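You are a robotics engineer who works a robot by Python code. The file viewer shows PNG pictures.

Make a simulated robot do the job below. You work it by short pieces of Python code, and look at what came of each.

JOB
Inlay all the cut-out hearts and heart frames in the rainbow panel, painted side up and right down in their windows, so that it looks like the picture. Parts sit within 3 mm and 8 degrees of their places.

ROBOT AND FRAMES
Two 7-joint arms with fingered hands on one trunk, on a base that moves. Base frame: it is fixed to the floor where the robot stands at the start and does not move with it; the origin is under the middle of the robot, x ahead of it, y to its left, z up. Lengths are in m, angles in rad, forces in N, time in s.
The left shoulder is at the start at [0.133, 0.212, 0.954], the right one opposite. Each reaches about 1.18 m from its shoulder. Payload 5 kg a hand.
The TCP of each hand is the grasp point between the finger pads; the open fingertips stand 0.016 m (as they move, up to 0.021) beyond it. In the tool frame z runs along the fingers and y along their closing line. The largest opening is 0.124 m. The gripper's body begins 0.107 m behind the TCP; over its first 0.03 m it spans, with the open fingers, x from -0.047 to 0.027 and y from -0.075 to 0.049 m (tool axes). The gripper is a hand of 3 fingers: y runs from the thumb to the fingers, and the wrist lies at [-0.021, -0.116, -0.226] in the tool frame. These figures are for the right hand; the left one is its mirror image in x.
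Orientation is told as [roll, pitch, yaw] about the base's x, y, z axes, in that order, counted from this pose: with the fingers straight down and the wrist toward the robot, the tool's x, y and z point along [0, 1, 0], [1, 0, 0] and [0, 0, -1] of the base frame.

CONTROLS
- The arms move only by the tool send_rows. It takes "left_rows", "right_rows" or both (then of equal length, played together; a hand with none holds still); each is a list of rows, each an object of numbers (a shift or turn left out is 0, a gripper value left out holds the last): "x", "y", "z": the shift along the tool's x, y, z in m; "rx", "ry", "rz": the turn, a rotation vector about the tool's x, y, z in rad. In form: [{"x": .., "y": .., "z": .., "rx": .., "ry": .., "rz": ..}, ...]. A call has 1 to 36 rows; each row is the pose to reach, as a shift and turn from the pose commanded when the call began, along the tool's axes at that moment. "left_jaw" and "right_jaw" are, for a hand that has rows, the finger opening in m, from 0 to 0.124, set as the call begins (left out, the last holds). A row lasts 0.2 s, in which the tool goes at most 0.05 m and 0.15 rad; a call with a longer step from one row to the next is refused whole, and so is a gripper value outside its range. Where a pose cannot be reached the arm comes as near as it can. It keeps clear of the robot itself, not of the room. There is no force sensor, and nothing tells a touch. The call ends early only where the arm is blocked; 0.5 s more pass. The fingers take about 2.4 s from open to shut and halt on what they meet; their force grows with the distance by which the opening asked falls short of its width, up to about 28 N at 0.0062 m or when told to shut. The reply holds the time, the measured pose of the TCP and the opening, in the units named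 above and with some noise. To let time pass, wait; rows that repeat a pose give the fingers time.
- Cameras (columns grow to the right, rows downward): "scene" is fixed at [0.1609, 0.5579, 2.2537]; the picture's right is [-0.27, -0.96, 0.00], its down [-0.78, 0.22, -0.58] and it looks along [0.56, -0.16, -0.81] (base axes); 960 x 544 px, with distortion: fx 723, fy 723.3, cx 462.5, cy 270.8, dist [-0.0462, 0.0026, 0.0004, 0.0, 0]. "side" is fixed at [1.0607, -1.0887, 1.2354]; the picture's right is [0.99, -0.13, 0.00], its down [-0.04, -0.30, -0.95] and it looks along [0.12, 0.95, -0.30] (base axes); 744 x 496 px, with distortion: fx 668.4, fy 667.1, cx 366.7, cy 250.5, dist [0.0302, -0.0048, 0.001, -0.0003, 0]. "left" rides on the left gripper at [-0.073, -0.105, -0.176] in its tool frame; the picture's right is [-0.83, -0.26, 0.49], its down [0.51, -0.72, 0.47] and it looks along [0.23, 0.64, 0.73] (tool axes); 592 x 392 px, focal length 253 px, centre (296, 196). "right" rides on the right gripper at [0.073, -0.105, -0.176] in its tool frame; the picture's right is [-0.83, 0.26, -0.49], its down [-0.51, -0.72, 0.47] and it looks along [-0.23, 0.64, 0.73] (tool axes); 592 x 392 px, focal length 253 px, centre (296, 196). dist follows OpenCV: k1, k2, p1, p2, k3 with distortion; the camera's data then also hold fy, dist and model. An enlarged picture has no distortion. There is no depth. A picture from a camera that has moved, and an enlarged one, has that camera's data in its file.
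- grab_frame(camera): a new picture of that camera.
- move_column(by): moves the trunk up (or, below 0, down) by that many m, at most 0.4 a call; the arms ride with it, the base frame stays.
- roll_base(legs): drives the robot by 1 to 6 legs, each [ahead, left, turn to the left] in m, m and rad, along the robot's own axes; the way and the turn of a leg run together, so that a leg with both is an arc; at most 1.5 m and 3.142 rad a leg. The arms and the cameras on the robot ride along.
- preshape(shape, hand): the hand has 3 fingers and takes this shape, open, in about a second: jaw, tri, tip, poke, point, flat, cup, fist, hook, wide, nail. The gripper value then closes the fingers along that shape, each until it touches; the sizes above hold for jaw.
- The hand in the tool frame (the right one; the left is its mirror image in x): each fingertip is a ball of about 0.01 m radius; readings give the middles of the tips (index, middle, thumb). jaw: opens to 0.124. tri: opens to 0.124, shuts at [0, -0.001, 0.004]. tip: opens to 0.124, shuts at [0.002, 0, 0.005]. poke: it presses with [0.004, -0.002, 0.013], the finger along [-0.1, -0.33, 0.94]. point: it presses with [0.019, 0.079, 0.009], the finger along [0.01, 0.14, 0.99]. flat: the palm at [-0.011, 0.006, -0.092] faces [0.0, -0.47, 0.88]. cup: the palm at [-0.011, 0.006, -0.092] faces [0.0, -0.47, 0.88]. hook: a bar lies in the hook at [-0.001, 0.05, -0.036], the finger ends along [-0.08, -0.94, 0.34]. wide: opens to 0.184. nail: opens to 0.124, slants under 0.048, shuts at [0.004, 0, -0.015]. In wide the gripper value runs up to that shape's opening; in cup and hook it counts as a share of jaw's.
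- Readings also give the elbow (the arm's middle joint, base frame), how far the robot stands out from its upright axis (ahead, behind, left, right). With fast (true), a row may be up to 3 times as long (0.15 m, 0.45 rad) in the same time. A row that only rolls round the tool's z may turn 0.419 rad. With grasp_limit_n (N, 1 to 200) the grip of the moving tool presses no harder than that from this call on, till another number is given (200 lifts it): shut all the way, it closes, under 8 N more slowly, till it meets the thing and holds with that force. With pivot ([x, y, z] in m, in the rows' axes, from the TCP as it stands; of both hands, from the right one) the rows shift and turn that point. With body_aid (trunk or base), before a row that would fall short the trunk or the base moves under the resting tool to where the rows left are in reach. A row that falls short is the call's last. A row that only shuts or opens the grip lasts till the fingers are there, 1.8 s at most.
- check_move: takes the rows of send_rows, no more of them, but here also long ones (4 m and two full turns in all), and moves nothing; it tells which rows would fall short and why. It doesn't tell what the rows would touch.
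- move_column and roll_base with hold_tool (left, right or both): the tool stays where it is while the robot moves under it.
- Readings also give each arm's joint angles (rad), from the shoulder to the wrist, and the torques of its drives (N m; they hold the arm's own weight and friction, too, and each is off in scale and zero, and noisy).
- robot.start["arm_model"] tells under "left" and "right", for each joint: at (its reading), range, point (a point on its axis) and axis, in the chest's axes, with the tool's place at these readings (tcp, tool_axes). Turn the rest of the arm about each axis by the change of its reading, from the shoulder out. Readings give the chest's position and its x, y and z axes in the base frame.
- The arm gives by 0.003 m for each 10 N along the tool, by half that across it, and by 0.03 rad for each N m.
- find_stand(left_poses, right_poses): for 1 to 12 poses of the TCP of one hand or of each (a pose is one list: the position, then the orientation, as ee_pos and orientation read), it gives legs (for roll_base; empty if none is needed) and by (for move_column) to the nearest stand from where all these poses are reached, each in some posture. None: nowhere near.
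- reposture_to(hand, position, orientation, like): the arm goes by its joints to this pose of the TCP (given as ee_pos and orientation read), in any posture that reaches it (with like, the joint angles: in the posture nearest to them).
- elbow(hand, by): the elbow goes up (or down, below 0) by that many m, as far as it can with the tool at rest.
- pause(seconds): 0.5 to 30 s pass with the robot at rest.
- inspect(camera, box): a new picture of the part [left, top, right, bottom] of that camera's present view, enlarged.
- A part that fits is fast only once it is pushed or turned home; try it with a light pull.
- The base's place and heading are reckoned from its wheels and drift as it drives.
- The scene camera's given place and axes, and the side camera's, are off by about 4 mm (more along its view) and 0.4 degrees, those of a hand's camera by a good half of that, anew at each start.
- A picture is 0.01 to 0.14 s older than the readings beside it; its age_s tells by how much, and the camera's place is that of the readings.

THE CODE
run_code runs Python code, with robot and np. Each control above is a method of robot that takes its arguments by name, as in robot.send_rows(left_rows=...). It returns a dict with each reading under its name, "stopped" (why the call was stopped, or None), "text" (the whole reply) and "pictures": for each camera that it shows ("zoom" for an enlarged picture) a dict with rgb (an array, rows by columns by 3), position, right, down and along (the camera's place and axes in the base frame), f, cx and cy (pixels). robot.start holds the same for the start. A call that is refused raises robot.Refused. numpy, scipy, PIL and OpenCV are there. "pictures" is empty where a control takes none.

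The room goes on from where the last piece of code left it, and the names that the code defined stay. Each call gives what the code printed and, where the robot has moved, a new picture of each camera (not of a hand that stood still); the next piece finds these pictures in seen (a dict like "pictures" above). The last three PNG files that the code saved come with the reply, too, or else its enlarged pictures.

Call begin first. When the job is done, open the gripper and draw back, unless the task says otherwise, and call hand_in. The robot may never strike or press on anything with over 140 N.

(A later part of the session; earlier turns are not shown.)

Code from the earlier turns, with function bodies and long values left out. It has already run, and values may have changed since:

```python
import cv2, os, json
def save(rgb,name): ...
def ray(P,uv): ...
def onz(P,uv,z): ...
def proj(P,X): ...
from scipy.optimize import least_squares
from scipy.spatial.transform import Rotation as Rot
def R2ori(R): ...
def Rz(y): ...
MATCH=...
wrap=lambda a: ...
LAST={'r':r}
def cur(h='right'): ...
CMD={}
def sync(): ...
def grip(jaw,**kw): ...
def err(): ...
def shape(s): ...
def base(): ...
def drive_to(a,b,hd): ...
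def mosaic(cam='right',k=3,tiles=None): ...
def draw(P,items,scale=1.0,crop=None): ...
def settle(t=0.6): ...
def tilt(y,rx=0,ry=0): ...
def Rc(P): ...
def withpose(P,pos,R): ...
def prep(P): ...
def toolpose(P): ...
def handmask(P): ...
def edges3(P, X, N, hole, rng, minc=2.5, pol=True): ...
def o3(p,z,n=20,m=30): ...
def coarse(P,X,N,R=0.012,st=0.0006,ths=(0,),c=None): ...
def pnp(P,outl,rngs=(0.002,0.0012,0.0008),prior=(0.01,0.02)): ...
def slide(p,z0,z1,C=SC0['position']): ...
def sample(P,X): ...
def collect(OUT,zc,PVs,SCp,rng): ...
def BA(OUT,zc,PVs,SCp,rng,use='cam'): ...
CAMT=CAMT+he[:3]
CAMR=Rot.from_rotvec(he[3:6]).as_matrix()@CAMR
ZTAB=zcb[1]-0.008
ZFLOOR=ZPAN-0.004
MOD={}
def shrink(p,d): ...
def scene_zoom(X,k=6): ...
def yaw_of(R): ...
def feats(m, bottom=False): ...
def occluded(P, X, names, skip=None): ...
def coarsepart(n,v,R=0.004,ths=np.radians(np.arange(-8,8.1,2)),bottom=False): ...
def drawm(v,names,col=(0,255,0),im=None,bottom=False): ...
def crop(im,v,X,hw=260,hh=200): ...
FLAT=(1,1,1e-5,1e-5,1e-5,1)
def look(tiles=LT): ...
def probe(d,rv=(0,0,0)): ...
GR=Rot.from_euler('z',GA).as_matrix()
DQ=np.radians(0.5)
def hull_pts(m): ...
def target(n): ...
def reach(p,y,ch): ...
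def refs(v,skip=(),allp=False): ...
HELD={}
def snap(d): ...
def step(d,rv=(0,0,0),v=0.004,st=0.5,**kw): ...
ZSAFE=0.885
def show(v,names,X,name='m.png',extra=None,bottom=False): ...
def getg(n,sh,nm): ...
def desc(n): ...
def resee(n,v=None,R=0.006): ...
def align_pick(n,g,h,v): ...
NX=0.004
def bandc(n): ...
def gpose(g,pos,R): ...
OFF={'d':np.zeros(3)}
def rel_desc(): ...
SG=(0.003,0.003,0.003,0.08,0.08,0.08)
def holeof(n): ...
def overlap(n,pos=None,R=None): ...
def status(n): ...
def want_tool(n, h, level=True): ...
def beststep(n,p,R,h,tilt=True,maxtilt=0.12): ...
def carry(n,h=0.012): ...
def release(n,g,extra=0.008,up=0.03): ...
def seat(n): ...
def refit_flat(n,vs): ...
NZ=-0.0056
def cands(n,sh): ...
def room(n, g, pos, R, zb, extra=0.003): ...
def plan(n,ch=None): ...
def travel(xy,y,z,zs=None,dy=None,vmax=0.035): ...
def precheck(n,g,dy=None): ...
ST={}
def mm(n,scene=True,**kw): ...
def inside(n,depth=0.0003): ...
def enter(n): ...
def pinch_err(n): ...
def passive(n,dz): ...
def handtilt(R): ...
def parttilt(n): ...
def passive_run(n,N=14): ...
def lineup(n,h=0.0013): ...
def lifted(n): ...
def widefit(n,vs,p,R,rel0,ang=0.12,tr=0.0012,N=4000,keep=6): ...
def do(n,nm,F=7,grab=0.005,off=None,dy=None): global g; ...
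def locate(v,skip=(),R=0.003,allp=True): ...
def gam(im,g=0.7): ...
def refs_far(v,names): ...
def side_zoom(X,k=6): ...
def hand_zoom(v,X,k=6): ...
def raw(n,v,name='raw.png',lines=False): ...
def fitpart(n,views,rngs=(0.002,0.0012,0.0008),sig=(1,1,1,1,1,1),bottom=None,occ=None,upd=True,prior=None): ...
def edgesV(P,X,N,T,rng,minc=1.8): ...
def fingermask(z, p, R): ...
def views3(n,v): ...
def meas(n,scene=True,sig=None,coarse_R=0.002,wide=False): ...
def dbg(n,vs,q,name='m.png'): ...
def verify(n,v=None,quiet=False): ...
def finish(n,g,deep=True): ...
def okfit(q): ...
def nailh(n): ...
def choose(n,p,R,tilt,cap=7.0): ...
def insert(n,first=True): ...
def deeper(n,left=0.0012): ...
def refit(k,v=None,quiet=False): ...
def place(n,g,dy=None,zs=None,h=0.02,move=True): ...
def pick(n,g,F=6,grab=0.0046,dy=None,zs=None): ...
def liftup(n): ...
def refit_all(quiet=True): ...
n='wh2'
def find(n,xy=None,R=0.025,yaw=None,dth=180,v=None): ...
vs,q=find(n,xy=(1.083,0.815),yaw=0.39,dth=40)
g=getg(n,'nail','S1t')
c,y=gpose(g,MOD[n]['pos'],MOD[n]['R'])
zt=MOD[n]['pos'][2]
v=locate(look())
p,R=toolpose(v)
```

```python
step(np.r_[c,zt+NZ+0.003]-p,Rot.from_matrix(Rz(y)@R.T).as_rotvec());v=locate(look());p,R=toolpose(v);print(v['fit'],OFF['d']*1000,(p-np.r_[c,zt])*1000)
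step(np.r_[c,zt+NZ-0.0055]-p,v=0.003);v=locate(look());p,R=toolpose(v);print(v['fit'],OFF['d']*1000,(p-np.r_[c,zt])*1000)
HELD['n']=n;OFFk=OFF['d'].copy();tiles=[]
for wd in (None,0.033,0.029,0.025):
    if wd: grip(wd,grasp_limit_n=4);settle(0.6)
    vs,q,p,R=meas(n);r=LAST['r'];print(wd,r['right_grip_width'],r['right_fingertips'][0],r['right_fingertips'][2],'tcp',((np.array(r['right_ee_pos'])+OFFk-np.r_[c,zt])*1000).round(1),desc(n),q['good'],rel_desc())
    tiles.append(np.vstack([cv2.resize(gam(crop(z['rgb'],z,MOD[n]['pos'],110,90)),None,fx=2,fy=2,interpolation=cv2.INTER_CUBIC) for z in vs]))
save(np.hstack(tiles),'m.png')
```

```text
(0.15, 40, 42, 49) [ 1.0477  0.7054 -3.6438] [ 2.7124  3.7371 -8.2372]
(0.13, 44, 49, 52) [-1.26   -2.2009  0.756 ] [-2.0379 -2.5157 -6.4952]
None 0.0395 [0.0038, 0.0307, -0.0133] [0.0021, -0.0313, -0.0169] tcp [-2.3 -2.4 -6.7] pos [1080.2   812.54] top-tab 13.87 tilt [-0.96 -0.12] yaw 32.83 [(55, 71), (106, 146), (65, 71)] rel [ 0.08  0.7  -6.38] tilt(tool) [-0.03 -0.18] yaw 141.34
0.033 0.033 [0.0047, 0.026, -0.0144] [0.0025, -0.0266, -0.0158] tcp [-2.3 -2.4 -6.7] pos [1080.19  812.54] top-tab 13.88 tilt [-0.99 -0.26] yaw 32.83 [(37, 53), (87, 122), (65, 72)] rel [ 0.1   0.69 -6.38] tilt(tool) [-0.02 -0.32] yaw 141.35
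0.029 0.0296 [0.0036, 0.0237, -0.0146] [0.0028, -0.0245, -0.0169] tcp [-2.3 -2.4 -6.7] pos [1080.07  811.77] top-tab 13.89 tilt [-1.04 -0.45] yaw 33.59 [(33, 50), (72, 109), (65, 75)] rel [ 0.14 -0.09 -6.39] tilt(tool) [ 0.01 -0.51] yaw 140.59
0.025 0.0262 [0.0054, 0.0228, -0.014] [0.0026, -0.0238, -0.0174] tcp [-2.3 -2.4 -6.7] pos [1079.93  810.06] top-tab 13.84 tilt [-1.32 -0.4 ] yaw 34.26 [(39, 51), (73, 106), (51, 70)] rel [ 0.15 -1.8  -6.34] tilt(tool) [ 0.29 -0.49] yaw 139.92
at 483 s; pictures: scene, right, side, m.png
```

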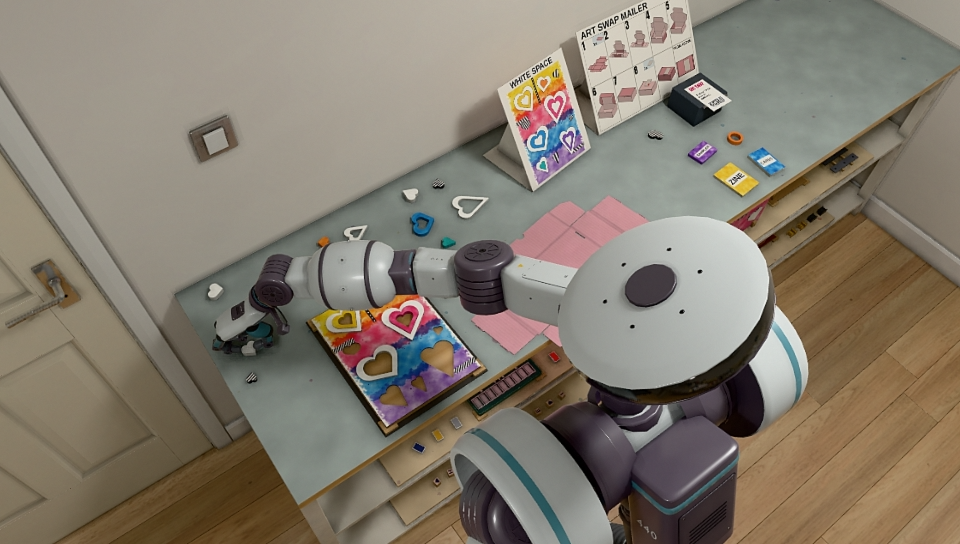

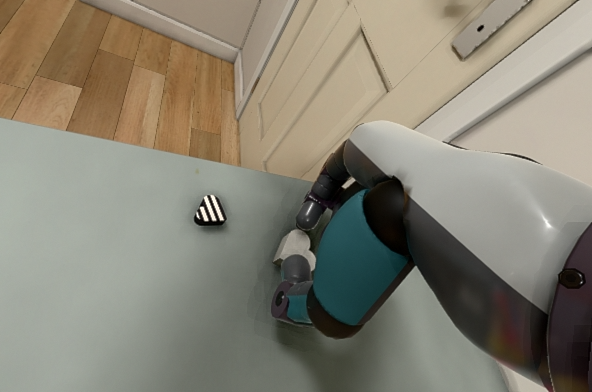

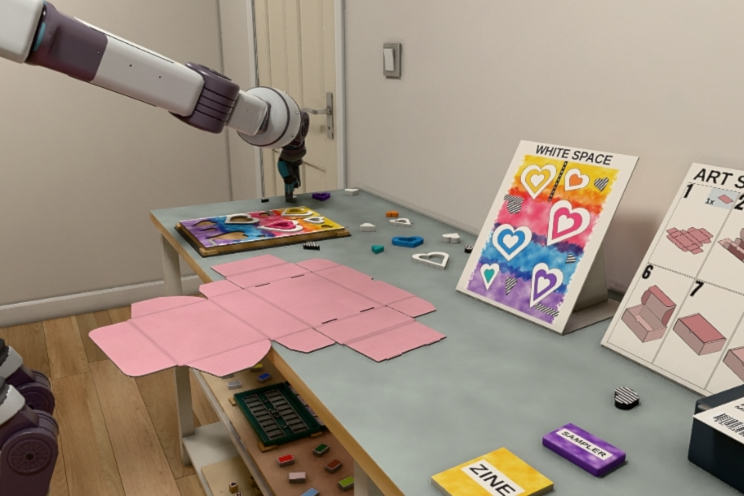

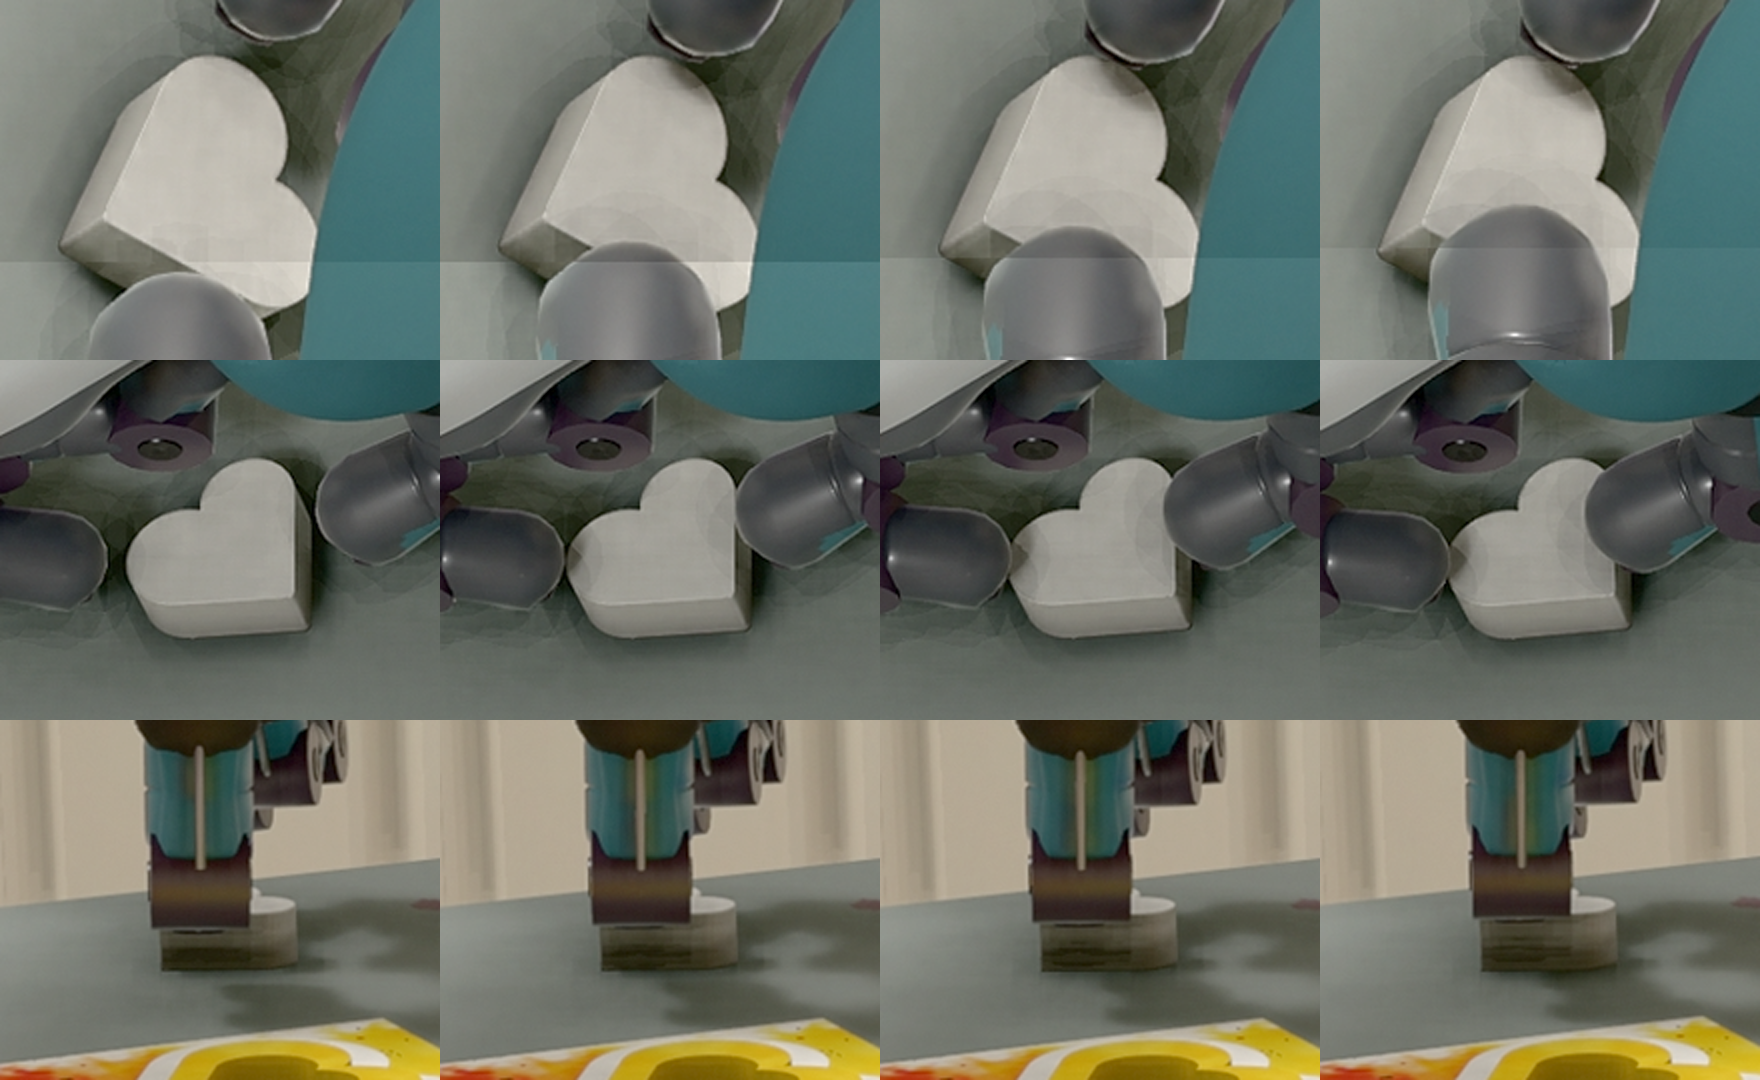

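```python
def pnp2(P,P0,outl,rngs=(0.0014,0.001,0.0007)):
    # P0: prior pose (readings); unknown: shift of the TCP and a turn about it
    p0,R0_=toolpose(P0);p1,R1_=toolpose(P);x=np.r_[p1-p0,0,0,0];sig=np.array([0.004,0.004,0.0006,0.002,0.002,0.005])
    def mkp(x):
        R=Rot.from_rotvec(x[3:]).as_matrix()@R0_;return withpose(P0,p0+x[:3]+R@CAMT,R@CAMR)
    for rng in rngs:
        Q=mkp(x);E=[edges3(Q,X,N,h,rng) for X,N,h in outl]
        X=np.vstack([o[0][e[1]] for o,e in zip(outl,E)]);N=np.vstack([o[1][e[1]] for o,e in zip(outl,E)]);uv=np.vstack([e[2][e[1]] for e in E]);ppm=np.concatenate([e[3][e[1]] for e in E])
        if len(X)<10: return mkp(x),x,9,0,0
        res=lambda x:((onz(mkp(x),uv,X[:,2])-X)*N).sum(1)*1000*ppm
        def f(x):
            e=res(x);return np.r_[np.sign(e)*0.35*np.sqrt(np.log1p((e/0.35)**2)),0.7*x/sig]
        x=least_squares(f,x,x_scale=0.001).x
    r=res(x);return mkp(x),x,np.median(abs(r)),(abs(r)<0.5).sum(),len(r)
def locate(v,skip=(),R=0.002,allp=True):
    best=None;OFF['d']=np.r_[OFF['d'][:2],0.0004]
    for d0,RR in ((OFF['d'],R),(OFF['d'],0.008)):
        v0=withpose(v,v['position']+d0,Rc(v));o=refs(v0,skip,allp)
        if sum(len(a[0]) for a in o)<30: v0['fit']=(0,0,0,0);return v0
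        X=np.vstack([a[0] for a in o]);N=np.vstack([a[1] for a in o]);st=max(1,len(X)//250);X,N=X[::st],N[::st];tot=sum(len(a[0]) for a in o)
        b=coarse(v0,X,N,RR,0.0005)
        for dd in ([b[1]] if tot>250 else [b[1],b[1]*0]):
            q,x,md,ng,nn=pnp2(withpose(v0,v0['position']-dd,Rc(v)),v0,o);q['fit']=(round(float(md),2),int(ng),nn,tot)
            if best is None or ng>best['fit'][1]: best=q
        if best['fit'][1]>0.62*tot: break
    if best['fit'][1]>0.45*best['fit'][3]: OFF['d']=toolpose(best)[0]-v['rep'][0]
    else:
        print('POOR LOCATE',best['fit']);f=best['fit'];best=withpose(v,v['position']+OFF['d'],Rc(v));best['fit']=f
    return best
def pick(n,g,F=6,grab=0.0046,dy=None,zs=None,move=True):
    m=MOD[n];HELD.clear();c,y=gpose(g,m['pos'],m['R']);zt=m['pos'][2]
    grip(min(g['width']+(0.008 if g['name'][0]=='B' else 0.006),0.049))
    if move: travel(c-OFF['d'][:2],y,zt+0.016,zs=zs or ZSAFE-0.02,dy=dy)
    v=locate(look());p,R=toolpose(v)
    q=fitpart(n,views3(n,v),(0.0014,0.001,0.0007),(0.001,0.001,1e-5,1e-5,1e-5,0.02),bottom=True);c,y=gpose(g,m['pos'],m['R'])
    print('seen',v['fit'],q and (q['good'],(q['x']*1000).round(1)[[0,1,5]]),(OFF['d']*1000).round(1))
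    step(np.r_[c,zt+NZ+0.004]-p,Rot.from_matrix(Rz(y)@R.T).as_rotvec());v=locate(look());p,R=toolpose(v)
    print('over',v['fit'],((p-np.r_[c,zt+NZ])*1000).round(1),(OFF['d']*1000).round(1))
    if np.linalg.norm(c-p[:2])>0.003 or abs(p[2]-zt-NZ-0.004)>0.002: raise RuntimeError('unsure of the pose')
    if np.linalg.norm(c-p[:2])>0.0008: step(np.r_[c,p[2]]-p,st=0)
    d,_=step([0,0,zt-grab+NZ-p[2]],v=0.003);print('grab depth %.1f'%((zt-(p[2]+d[2]-NZ))*1000))
    r=grip(0.0,grasp_limit_n=F);r=settle(1.0);print('grip',r['right_grip_width'],'of',round(g['width'],4))
    if r['right_grip_width']<g['width']-0.011: HELD.clear();raise RuntimeError('missed')
    liftup(n)
HELD.clear();grip(0.04);step([0,0,0.022],v=0.005);MOD[n]['pos'][2]=ZTAB+0.014;MOD[n]['R']=Rot.from_euler('z',yaw_of(MOD[n]['R'])).as_matrix()
OFF['d']=np.array([-0.0008,-0.0025,0.0004])
pick(n,g,F=5,grab=0.0058,move=False)
```

```text
seen (0.12, 52, 54, 54) ([(56, 86), (101, 137), (126, 134)], array([ 0.1, -0. ,  4.4])) [ 0.5 -1.6  0.2]
over (0.19, 40, 43, 51) [0.3 0.3 3.8] [-0.8 -1.2  0.2]
grab depth 6.2
grip 0.0247 of 0.032
pos [1079.98  809.1 ] top-tab 14.20 tilt [-0.14 -0.9 ] yaw 34.79 [(22, 48), (60, 107), (41, 55)] rel [  1.8   -4.28 -11.72] tilt(tool) [-0.16 -0.78] yaw 140.42
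pos [1080.06  809.22] top-tab 17.20 tilt [-2.74  1.57] yaw 35.21 [(34, 49), (77, 106), (37, 52)] rel [ 2.03 -3.57 -9.98] tilt(tool) [2.68 1.45] yaw 140.00
pos [1079.96  809.4 ] top-tab 26.94 tilt [-3.12  1.49] yaw 35.40 [(42, 48), (81, 106), (39, 59)] rel [  2.28  -4.03 -10.35] tilt(tool) [3.05 1.33] yaw 139.81 0.0241
at 494 s; pictures: scene, right, side, pick.png
```

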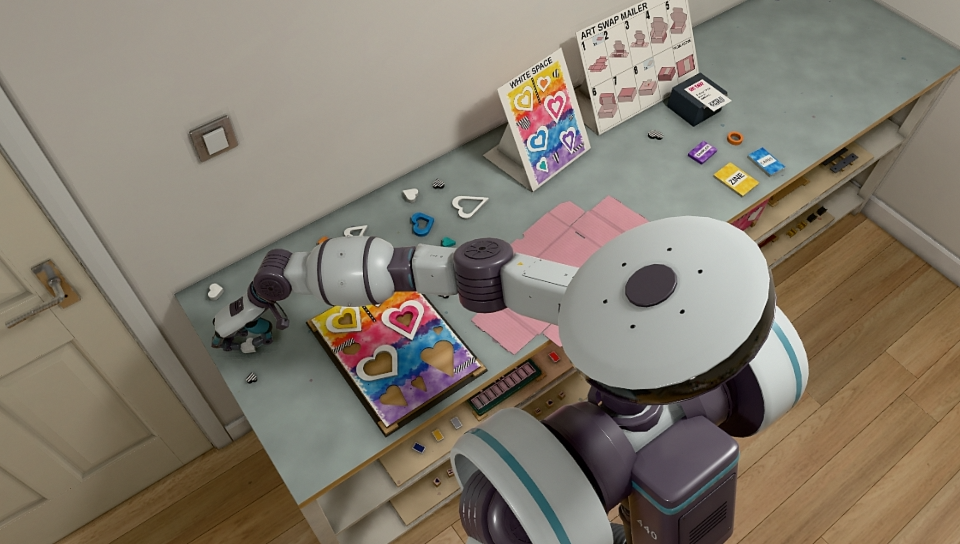

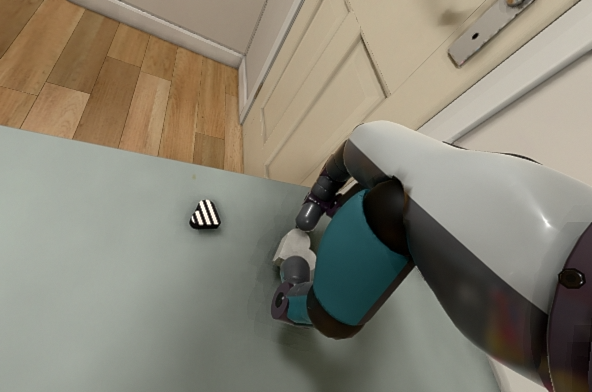

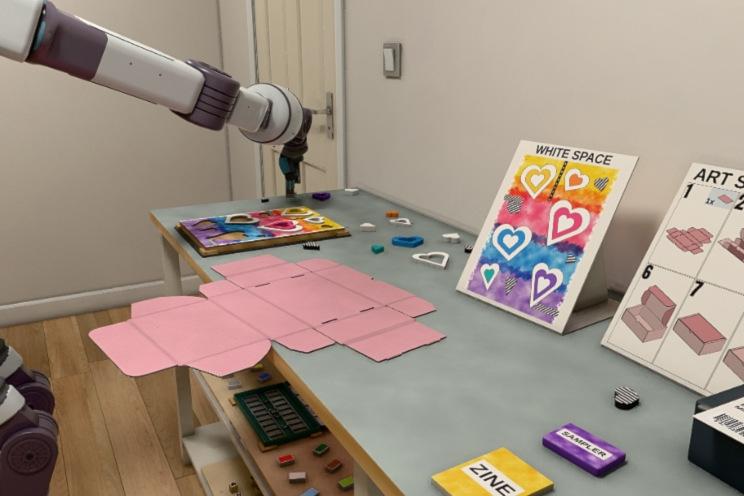

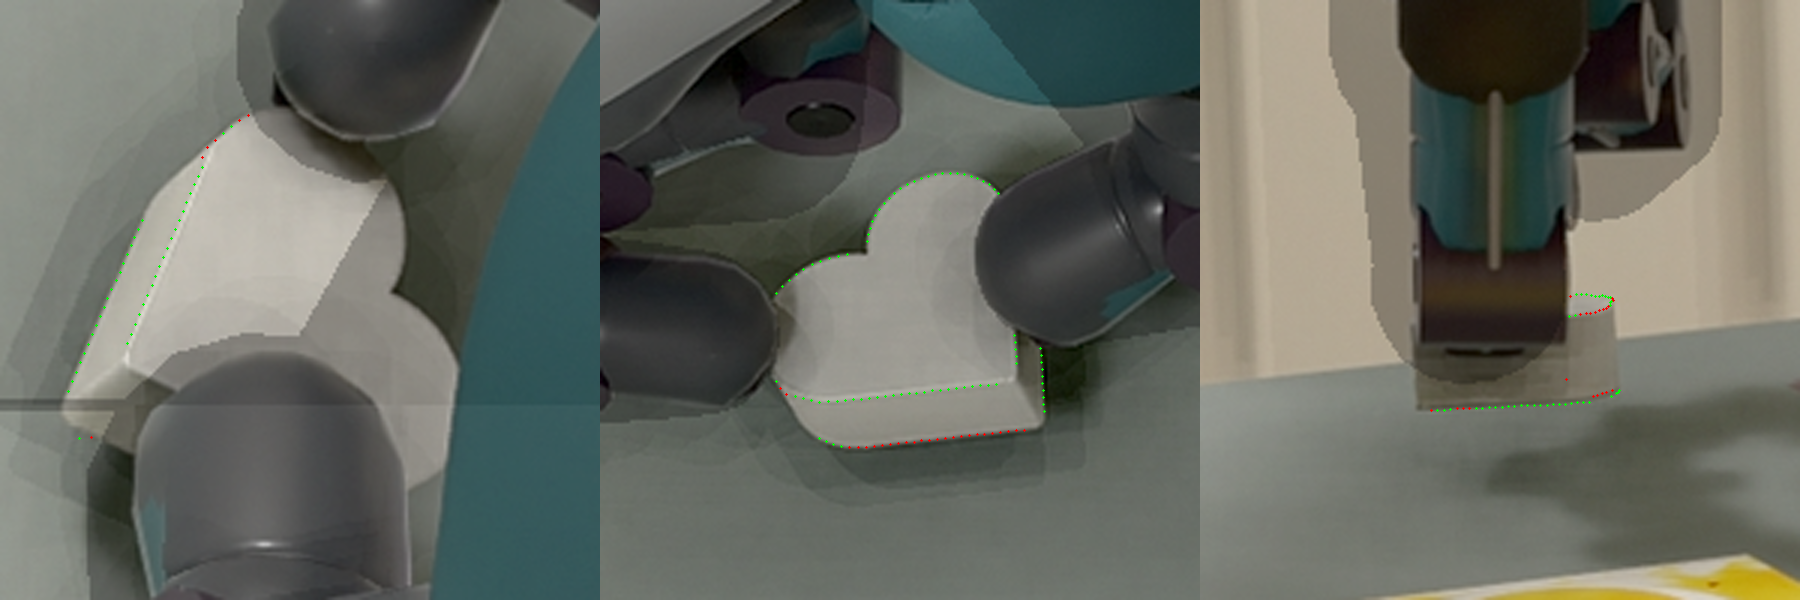

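```python
_hm0=handmask
def handmask(P):
    if LAST['r']['right_shape']!='nail': return _hm0(P)
    k=P['k'];m=np.zeros(P['rgb'].shape[:2],np.uint8)
    poly=np.array([(340,135),(362,116),(400,117),(480,143),(530,146),(592,178),(592,392),(530,392),(466,338),(415,272),(360,335),(335,345),(310,335),(305,300),(309,262),(317,230),(330,195)])*k
    cv2.fillPoly(m,[poly.astype(np.int32)],1)
    def pj(x):
        d=CAMR.T@(np.array(x)-CAMT);return np.array([296+253*d[0]/d[2],196+253*d[1]/d[2]])*k,253*k/d[2]
    def hull(*cs):
        pts=[]
        for x,r in cs:
            c,s=pj(x);pts.append(c+r*s*np.c_[np.cos(np.linspace(0,6.28,20)),np.sin(np.linspace(0,6.28,20))])
        cv2.fillConvexPoly(m,cv2.convexHull(np.vstack(pts).astype(np.int32)),1)
    t=P['tips'][0];k1=t+[0,0.022,-0.009];k2=np.array([0.004,max(0.052,k1[1]+0.008),-0.05])
    hull((t,0.0115),(k1,0.014));hull((k1,0.013),(k2,0.015),([0.002,0.035,-0.095],0.014))
    t=P['tips'][2];k1=t+[0,-0.027,-0.007];hull((t,0.0128),(k1,0.0135));hull((k1,0.0175),(k1+[-0.004,0,-0.035],0.017))
    m=m>0;m|=~P['have']
    for i in range(1,k): m[:,592*i-1:592*i+1]=True; m[392*i-1:392*i+1]=True
    P['mask']=m;return P
place(n,g)
```

```text
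dxy(grid) [-0.92 -0.56] dyaw 0.59 tilt [-4.5  3.2] | overlap 0.50 | bottom over rim 18.07..21.52 | over floor 30.74 [(53, 66), (82, 97), (54, 61)] (552, 577) | rel [ 2.5 -2.1 -9.5] [3.8 3.9]
refit yellow [(77, 77), (190, 194), (55, 55)] [ 0.04 -0.02 -0.89]
dxy(grid) [-0.18 -0.56] dyaw -0.03 tilt [-0.2  1.8] | overlap 0.03 | bottom over rim 4.93..5.98 | over floor 16.49 [(50, 66), (63, 98), (36, 58)] (497, 515) | rel [ 2.7 -2.1 -9.8] [3.9 5.5]
dxy(grid) [-0.47  0.25] dyaw 0.14 tilt [ 0.1 -1.4] | overlap 0.04 | bottom over rim 0.23..1.00 | over floor 11.55 [(35, 39), (61, 61), (12, 24)] (449, 471) | rel [ 2.6 -2.  -9.3] [3.8 4.3]
dxy(grid) [-0.26  0.22] dyaw -0.62 tilt [ 0.2 -2.6] | overlap -0.15 | bottom over rim -1.04..0.42 | over floor 10.58 [(35, 40), (60, 61), (12, 24)] (432, 456) | rel [ 2.3 -2.4 -9.4] [3.8 3.1]
dxy(grid) [-0.13  0.24] dyaw -0.08 tilt [ 0.3 -2.6] | overlap -0.26 | bottom over rim -1.17..0.32 | over floor 10.46 [(35, 40), (59, 61), (12, 23)] (435, 460) | rel [ 2.3 -2.4 -9.4] [3.8 3. ]
dxy(grid) [-0.17  0.25] dyaw -0.12 tilt [ 0.1 -2.5] | overlap -0.22 | bottom over rim -2.13..-0.68 | over floor 9.51 [(38, 41), (59, 62), (13, 23)] (438, 456) | rel [ 2.3 -2.4 -9.4] [4.  3.1]
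dxy(grid) [0.29 0.19] dyaw -0.13 tilt [ 0.4 -2.9] | overlap -0.13 | bottom over rim -7.82..-6.19 | over floor 3.87 [(37, 39), (62, 62), (18, 22)] (411, 461) | rel [ 2.3 -2.4 -9.5] [3.8 2.8]
wh2 dxy(grid) [ 0.72 -0.14] dyaw -0.43 tilt [-0.1  0.1] | overlap 0.26 | bottom over rim -11.18..-11.07 | over floor -0.15 [(34, 34), (71, 72), (88, 95)] [0.03 0.04 0.03 2.13 2.81 3.69] (0.15, 501, 554, 570)
SEATED dxy(grid) [ 0.66 -0.21] dyaw -0.36 tilt [-0. -0.] | overlap 0.19 | bottom over rim -10.98..-10.98 | over floor -0.01
at 513 s; pictures: scene, right, side, m.png
```

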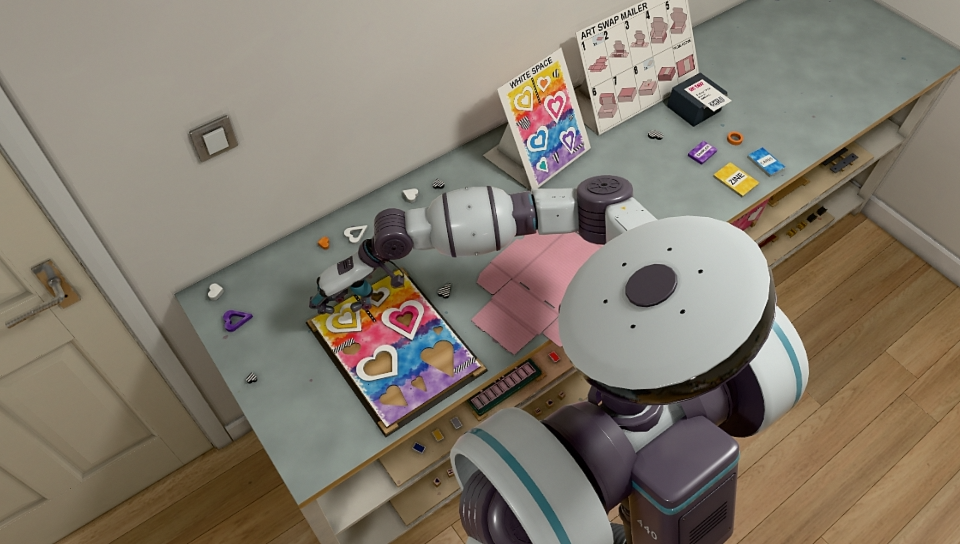

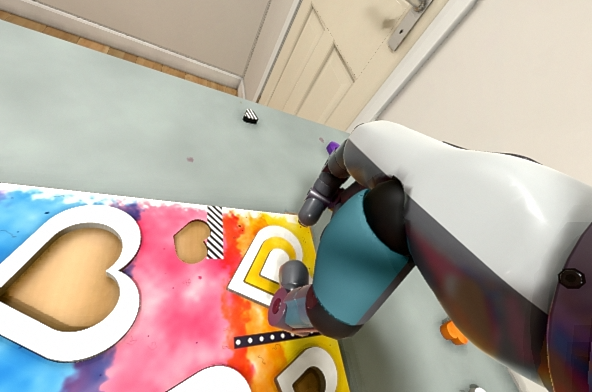

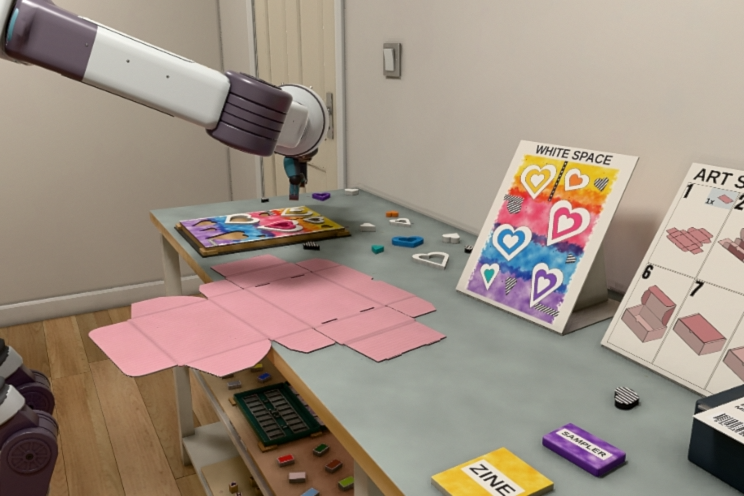

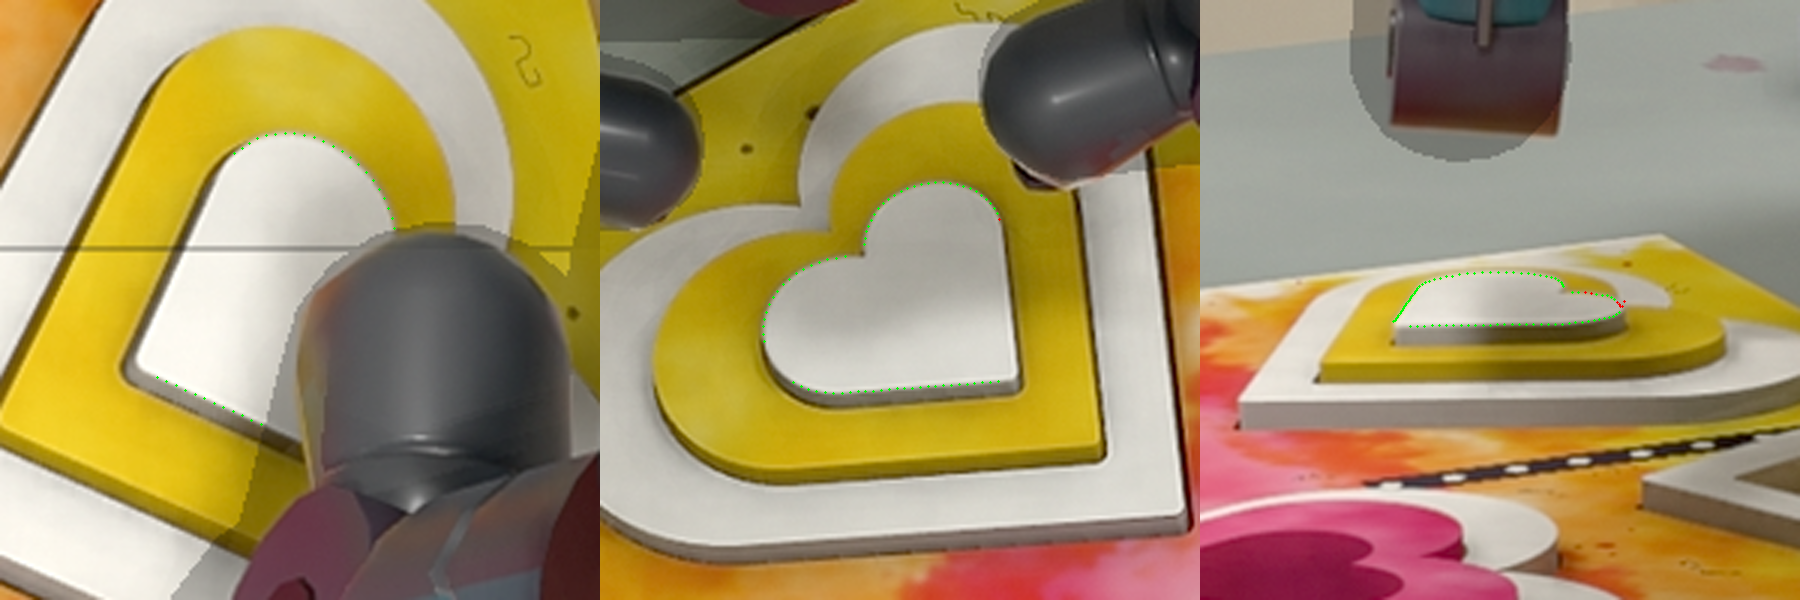

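```python
def do(n,nm,F=6,grab=0.0054,off=None,dy=None):
    global g
    g=getg(n,'nail',nm);refit_all()
    if off is not None: OFF['d']=np.array(off)
    if not precheck(n,g,dy): return False
    pick(n,g,F=F,grab=grab)
    if not lifted(n) or parttilt(n)>0.3: print('NOT LIFTED');return False
    return place(n,g,dy=dy)
n='orange';do(n,'S2f',F=5)
```

```text
orange S2f OK
seen (0.15, 238, 258, 264) ([(76, 112), (99, 120), (104, 138)], array([ 0. , -0. , -7.2])) [-1.2 -0.7  0.9]
over (0.2, 189, 206, 209) [-0.2 -0.   4.1] [-0.7 -1.6  0.7]
grab depth 5.9
grip 0.0237 of 0.0295
pos [1339.2   595.19] top-tab 10.72 tilt [1.34 1.87] yaw -104.34 [(39, 58), (27, 60), (57, 80)] rel [ -0.99   0.79 -10.7 ] tilt(tool) [0.53 2.33] yaw -127.44
pos [1339.13  594.8 ] top-tab 15.20 tilt [0.24 2.85] yaw -104.34 [(50, 55), (32, 55), (47, 71)] rel [ -0.98   0.6  -10.8 ] tilt(tool) [1.98 2.07] yaw -127.48
pos [1339.22  595.05] top-tab 24.96 tilt [-0.22  2.02] yaw -104.47 [(54, 55), (58, 63), (59, 72)] rel [ -1.04   0.65 -10.66] tilt(tool) [1.65 1.16] yaw -127.34 0.0236
dxy(grid) [0.15 0.44] dyaw 0.33 tilt [-1.9 -2.5] | overlap -0.05 | bottom over rim 19.32..20.77 | over floor 27.94 [(47, 52), (50, 59), (76, 76)] (1158, 1197) | rel [ -1.3   0.7 -10.5] [3.2 0.4]
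refit Forange [(91, 91), (186, 194), (59, 59)] [0.02 0.02 0.6 ]
dxy(grid) [0.67 0.42] dyaw 0.13 tilt [-0.6 -0. ] | overlap 0.30 | bottom over rim 5.29..5.57 | over floor 13.42 [(28, 53), (43, 61), (71, 80)] (1118, 1150) | rel [ -1.1   0.5 -10.7] [3.4 0.7]
dxy(grid) [-0.26 -2.59] dyaw 1.07 tilt [-3.3 -6.9] | overlap 1.92 | bottom over rim 0.98..4.80 | over floor 10.69 [(20, 30), (18, 36), (27, 34)] (1100, 1131) | rel [  2.8  -1.5 -12.2] [10.6 -0.6]
dxy(grid) [-1.13 -1.58] dyaw 1.48 tilt [-1.1 -6.2] | overlap 1.56 | bottom over rim 1.99..5.39 | over floor 11.59 [(2, 12), (41, 60), (38, 65)] (1078, 1115) | rel [  4.5  -1.6 -12.9] [12.7 -2.8]
dxy(grid) [-1.53 -1.7 ] dyaw 4.75 tilt [-2.1 -9.5] | overlap 2.24 | bottom over rim 2.16..7.27 | over floor 12.53 [(6, 12), (29, 65), (40, 62)] (1085, 1123) | rel [  5.5  -1.6 -13.6] [15.9 -3.7]
bad fit
NOT IN
at 540 s; pictures: scene, right, side, pick.png, m.png
```

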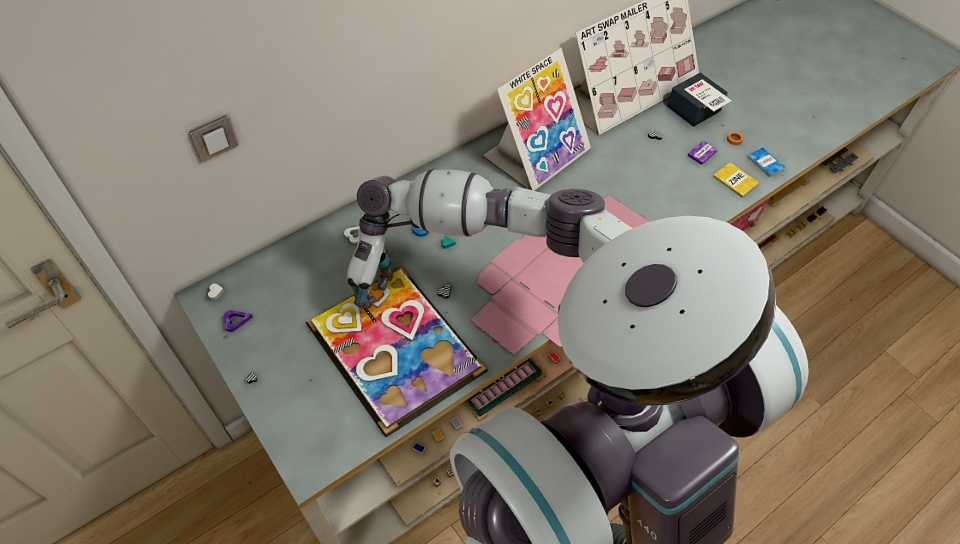

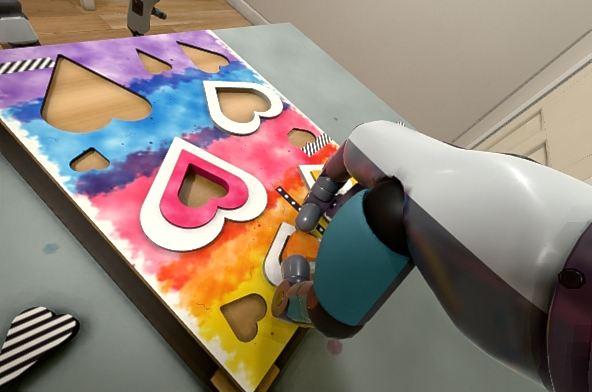

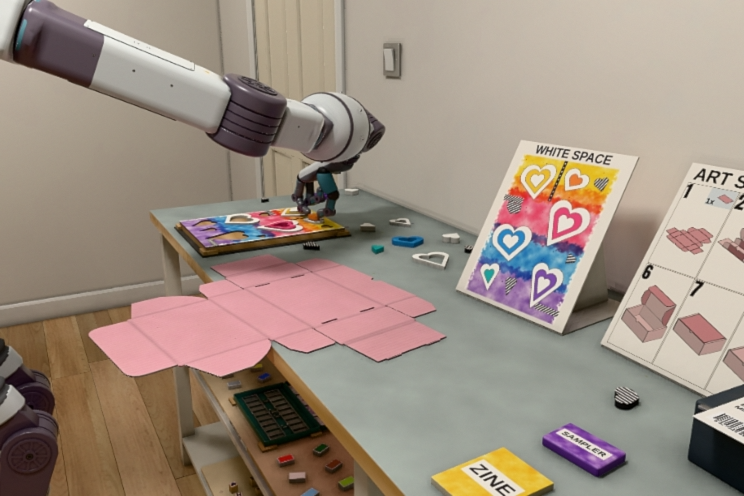

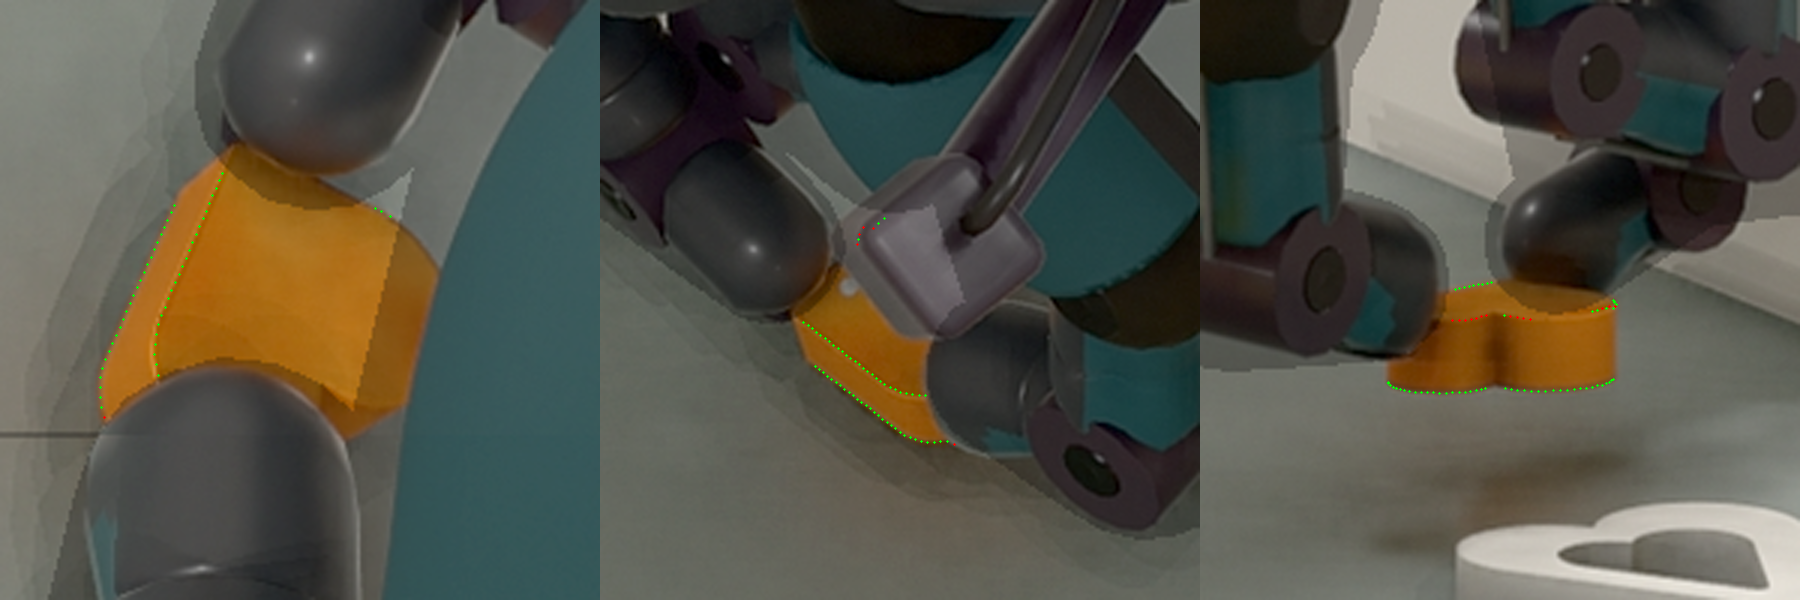

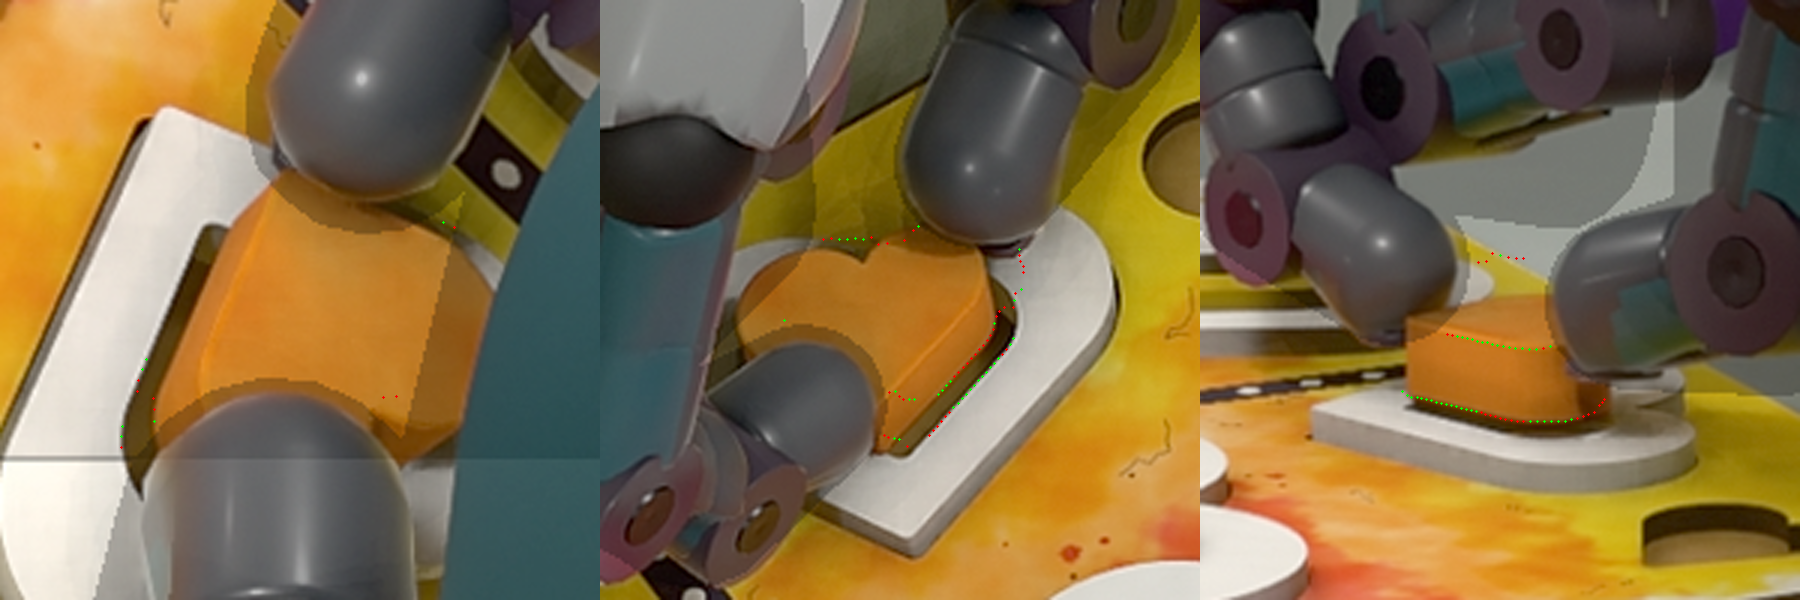

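```python
def member(I,ref,kind):
    nrm=np.linalg.norm(I,axis=-1)+1e-6
    ang=np.degrees(np.arccos(np.clip((I@ref)/nrm,-1,1)))
    if kind=='st':
        dev=nrm*np.sin(np.radians(ang));return np.exp(-(dev/(7+0.06*nrm))**4)
    return np.exp(-(ang/(7.5 if kind=='w' else 9.0))**4)
def edgesV(P,X,N,T,rng,minc=1.8,ref=None,kind=None,sgn=1,sil=None):
    prep(P);s=np.linspace(-rng,rng,41);Y=X[:,None]+s[None,:,None]*N[:,None]
    I,ok,uv=sample(P,Y);okk=ok.all(1)
    ppm=np.linalg.norm(uv[:,-1]-uv[:,0],axis=1)/(2*rng*1000)
    I=(2*I+sample(P,Y+0.0003*T[:,None])[0]+sample(P,Y-0.0003*T[:,None])[0])/4
    I=cv2.GaussianBlur(I,(5,1),1.0,borderType=cv2.BORDER_REPLICATE)
    G=np.linalg.norm(np.gradient(I,axis=1),axis=2)/np.maximum(ppm*(s[1]-s[0])*1000,1e-6)[:,None];Gw=G
    if ref is not None:
        dd=(1.7/ppm/1000)[:,None,None]*N[:,None]*sgn
        mi=member(sample(P,Y-dd)[0],ref,kind);Gw=G*mi
        if kind=='st' and sil is not None and P.get('onpanel'):
            mo=member(sample(P,Y+dd)[0],ref,kind);Gw=np.where(sil[:,None],Gw*(1-mo),Gw)
    k=(Gw*np.exp(-0.5*(s/(rng*0.6))**2))[:,1:-1].argmax(1)+1;i=np.arange(len(X));k0=k.copy()
    for _ in range(10):
        k=np.clip(k,1,39);k=k+np.where(G[i,k+1]>G[i,k],1,np.where(G[i,k-1]>G[i,k],-1,0))
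    okk&=(k>0)&(k<40);g=G[i,k];okk&=Gw[i,k0]>0.35*g
    A=G>0.6*g[:,None];idx=np.arange(41)[None]
    lo=np.where(~A&(idx<k[:,None]),idx,-1).max(1);hi=np.where(~A&(idx>k[:,None]),idx,41).min(1)
    ww=np.where((idx>lo[:,None])&(idx<hi[:,None]),G-0.55*g[:,None],0)
    off=(ww*s).sum(1)/np.maximum(ww.sum(1),1e-9);okk&=g>minc
    return off,okk,proj(P,X+off[:,None]*N),ppm,g,ok.all(1)
def kind_of(n): return 'st' if n.startswith('st') else 'w' if n[0]=='F' or n[:2]=='wh' else 'c'
def refcolor(n,v,p,R):
    m=MOD[n];X,N=o3(m['outer'],0.0);X=np.vstack([X-0.0015*N,X-0.003*N]);I,ok,_=sample(v,X@R.T+p)
    if kind_of(n)=='st': ok&=np.linalg.norm(I,axis=1)>0.75*np.percentile(np.linalg.norm(I,axis=1),85)
    if ok.sum()<6: return None
    c=np.median(I[ok]/(np.linalg.norm(I[ok],axis=1,keepdims=True)+1e-6),0);return c/np.linalg.norm(c)
def fitpart(n,views,rngs=(0.002,0.0012,0.0008),sig=(1,1,1,1,1,1),bottom=None,occ=None,upd=True,prior=None):
    m=MOD[n];bottom=(n.startswith('st') or n==HELD.get('n')) if bottom is None else bottom
    p0,Ra=(m['pos'].copy(),m['R'].copy()) if prior is None else prior
    x=np.r_[m['pos']-p0,Rot.from_matrix(m['R']@Ra.T).as_rotvec()];F=feats(m,bottom);sig=np.array(sig,float)
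    occ=[k for k in MOD if not MOD[k]['win']] if occ is None else occ
    par=MOD[MATCH[n]] if n in MATCH else None
    rim=par['pos'][2] if par is not None and np.linalg.norm(par['pos'][:2]-m['pos'][:2])<0.02 else -1
    def pose(x): return p0+x[:3],Rot.from_rotvec(x[3:]).as_matrix()@Ra
    REF=[refcolor(n,prep(v),m['pos'],m['R']) for v in views];kd=kind_of(n)
    for rng in rngs:
        p,R=pose(x);L=[];NN=[];D=[];C=[];W=[];VI=[];GG=[]
        for vi,v in enumerate(views):
            if REF[vi] is None and 'mask' in v and vi>0 and kd!='st' and len(views)>1 and not bottom: continue
            v['onpanel']=rim>0
            for X,N,h,b in F:
                Xw,Nw=X@R.T+p,N@R.T
                dv=v['position']-Xw;dv/=np.linalg.norm(dv,axis=1,keepdims=True);fc=(dv*Nw).sum(1)
                T=np.cross(R[:,2],Nw);Ns=np.cross(T,dv);Ns/=np.linalg.norm(Ns,axis=1,keepdims=True);Ns*=np.sign((Ns*Nw).sum(1))[:,None]
                wall=(fc<0) if h else (fc>0)
                off,ok,uv,ppm,g,vis=edgesV(v,Xw,Ns,T,rng,ref=REF[vi],kind=kd,sgn=-1 if h else 1,sil=np.ones(len(X),bool) if b else ~wall)
                if b: ok&=(fc>0.15)&(Xw[:,2]>rim+(0.0004 if kd!='st' else 0.002))
                else:
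                    hh=np.minimum(m['th'],np.maximum(Xw[:,2]-rim,0)) if (rim>0 and not h) else m['th']
                    ok&=~(wall&(abs(fc)*hh<0.0009))
                ok&=~occluded(v,Xw,occ,n)
                if ok.any(): L.append(X[ok]);NN.append(N[ok]);D.append(ray(v,uv[ok]));C.append(np.tile(v['position'],(ok.sum(),1)));W.append((ppm*(Ns*Nw).sum(1))[ok]*(0.8 if b else 1));VI.append(np.full(ok.sum(),vi));GG.append(np.minimum(1,g[ok]/6))
        if not L: return None
        L,NN,D,C,W,VI,GG=[np.concatenate(a) for a in (L,NN,D,C,W,VI,GG)]
        def res(x):
            p,R=pose(x);Cl=(C-p)@R;Dl=D@R;t=(L[:,2]-Cl[:,2])/Dl[:,2]
            return ((Cl+Dl*t[:,None]-L)*NN).sum(1)*1000*W
        def f(x):
            e=res(x);return np.r_[GG*np.sign(e)*0.5*np.sqrt(np.log1p((e/0.5)**2)),0.6*x/sig]
        s=least_squares(f,x,x_scale=[1e-3]*3+[0.02]*3);x=s.x
    r=res(x);p,R=pose(x)
    if upd: m['pos'],m['R']=p,R
    cov=np.linalg.inv(s.jac.T@s.jac)*0.36
    return dict(pos=p,R=R,x=x,good=[(int((GG*(abs(r)<0.6))[VI==i].sum()),int(GG[VI==i].sum())) for i in range(len(views))],sd=np.sqrt(np.diag(cov))*1000,dbg=(C,D,L,r,VI,GG))
_fm0=fingermask
def fingermask(z,p,R):
    z=_fm0(z,p,R);m=z['mask'].astype(np.uint8);pts=[]
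    for c,r in ((CAMT+[0,0,-0.012],0.024),([0.0,-0.1,-0.215],0.015)):
        X=p+R@np.array(c);u=proj(z,X)[0];rr=r*z['f']/((X-z['position'])@z['along']);pts.append(u+rr*np.c_[np.cos(np.linspace(0,6.28,20)),np.sin(np.linspace(0,6.28,20))])
    cv2.fillConvexPoly(m,cv2.convexHull(np.vstack(pts).astype(np.int32)),1);z['mask']=m>0;return z
tot=lambda q:0 if q is None else sum(a for a,b in q['good'])
def meas(n,scene=True,sig=None,coarse_R=0.002,wide=False):
    v=locate(look());p,R=toolpose(v);m=MOD[n]
    if 'rel' in HELD: m['pos']=p+R@HELD['rel'][0];m['R']=R@HELD['rel'][1]
    st=(m['pos'].copy(),m['R'].copy());rel0=(R.T@(m['pos']-p),R.T@m['R']);vs=views3(n,v)
    q=fitpart(n,vs,(0.0007,0.0006),(0.0005,0.0005,0.0005,0.03,0.03,0.03),upd=False)
    q1=fitpart(n,vs,(0.0014,0.001,0.0006),SG,upd=False)
    if tot(q1)>1.08*tot(q): q=q1
    thr=0.6 if n.startswith('st') else 0.75
    if wide or q is None or tot(q)<thr*sum(b for a,b in q['good']) or tot(q)<0.6*HELD.get('tot',0) or q['good'][0][0]<10:
        q2=widefit(n,vs,p,R,rel0,keep=4)
        if tot(q2)>1.25*tot(q): q=q2
    m['pos'],m['R']=q['pos'],q['R'];HELD['tot']=tot(q)
    HELD['rel']=(R.T@(m['pos']-p),R.T@m['R'])
    return vs,q,p,R
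def relR(tx,ty,yaw):
    Rr=Rot.from_euler('z',np.radians(yaw)).as_matrix()@np.diag([1,-1,-1]);return Rot.from_rotvec(np.radians([ty,-tx,0])).as_matrix()@Rr
step([0,0,0.005]);HELD['rel']=(np.array([-1.2,0.6,-10.6])/1000,relR(3.3,0.5,-127.4));print(rel_desc())
vs,q,p,R=mm(n);print(q['sd']);dbg(n,vs,q)
```

```text
rel [ -1.2   0.6 -10.6] tilt(tool) [3.3 0.5] yaw -127.35
dxy(grid) [-0.29  2.06] dyaw -1.76 tilt [0.5 3.1] | overlap 1.56 | bottom over rim 4.85..6.59 | over floor 13.73 [(38, 53), (52, 66), (74, 78)] (1092, 1128) | rel [ -1.1   0.5 -10.7] [4.1 0.9]
[0.0545 0.0767 0.0471 2.9612 4.9637 5.3015]
at 541 s; pictures: scene, right, side, m.png
```

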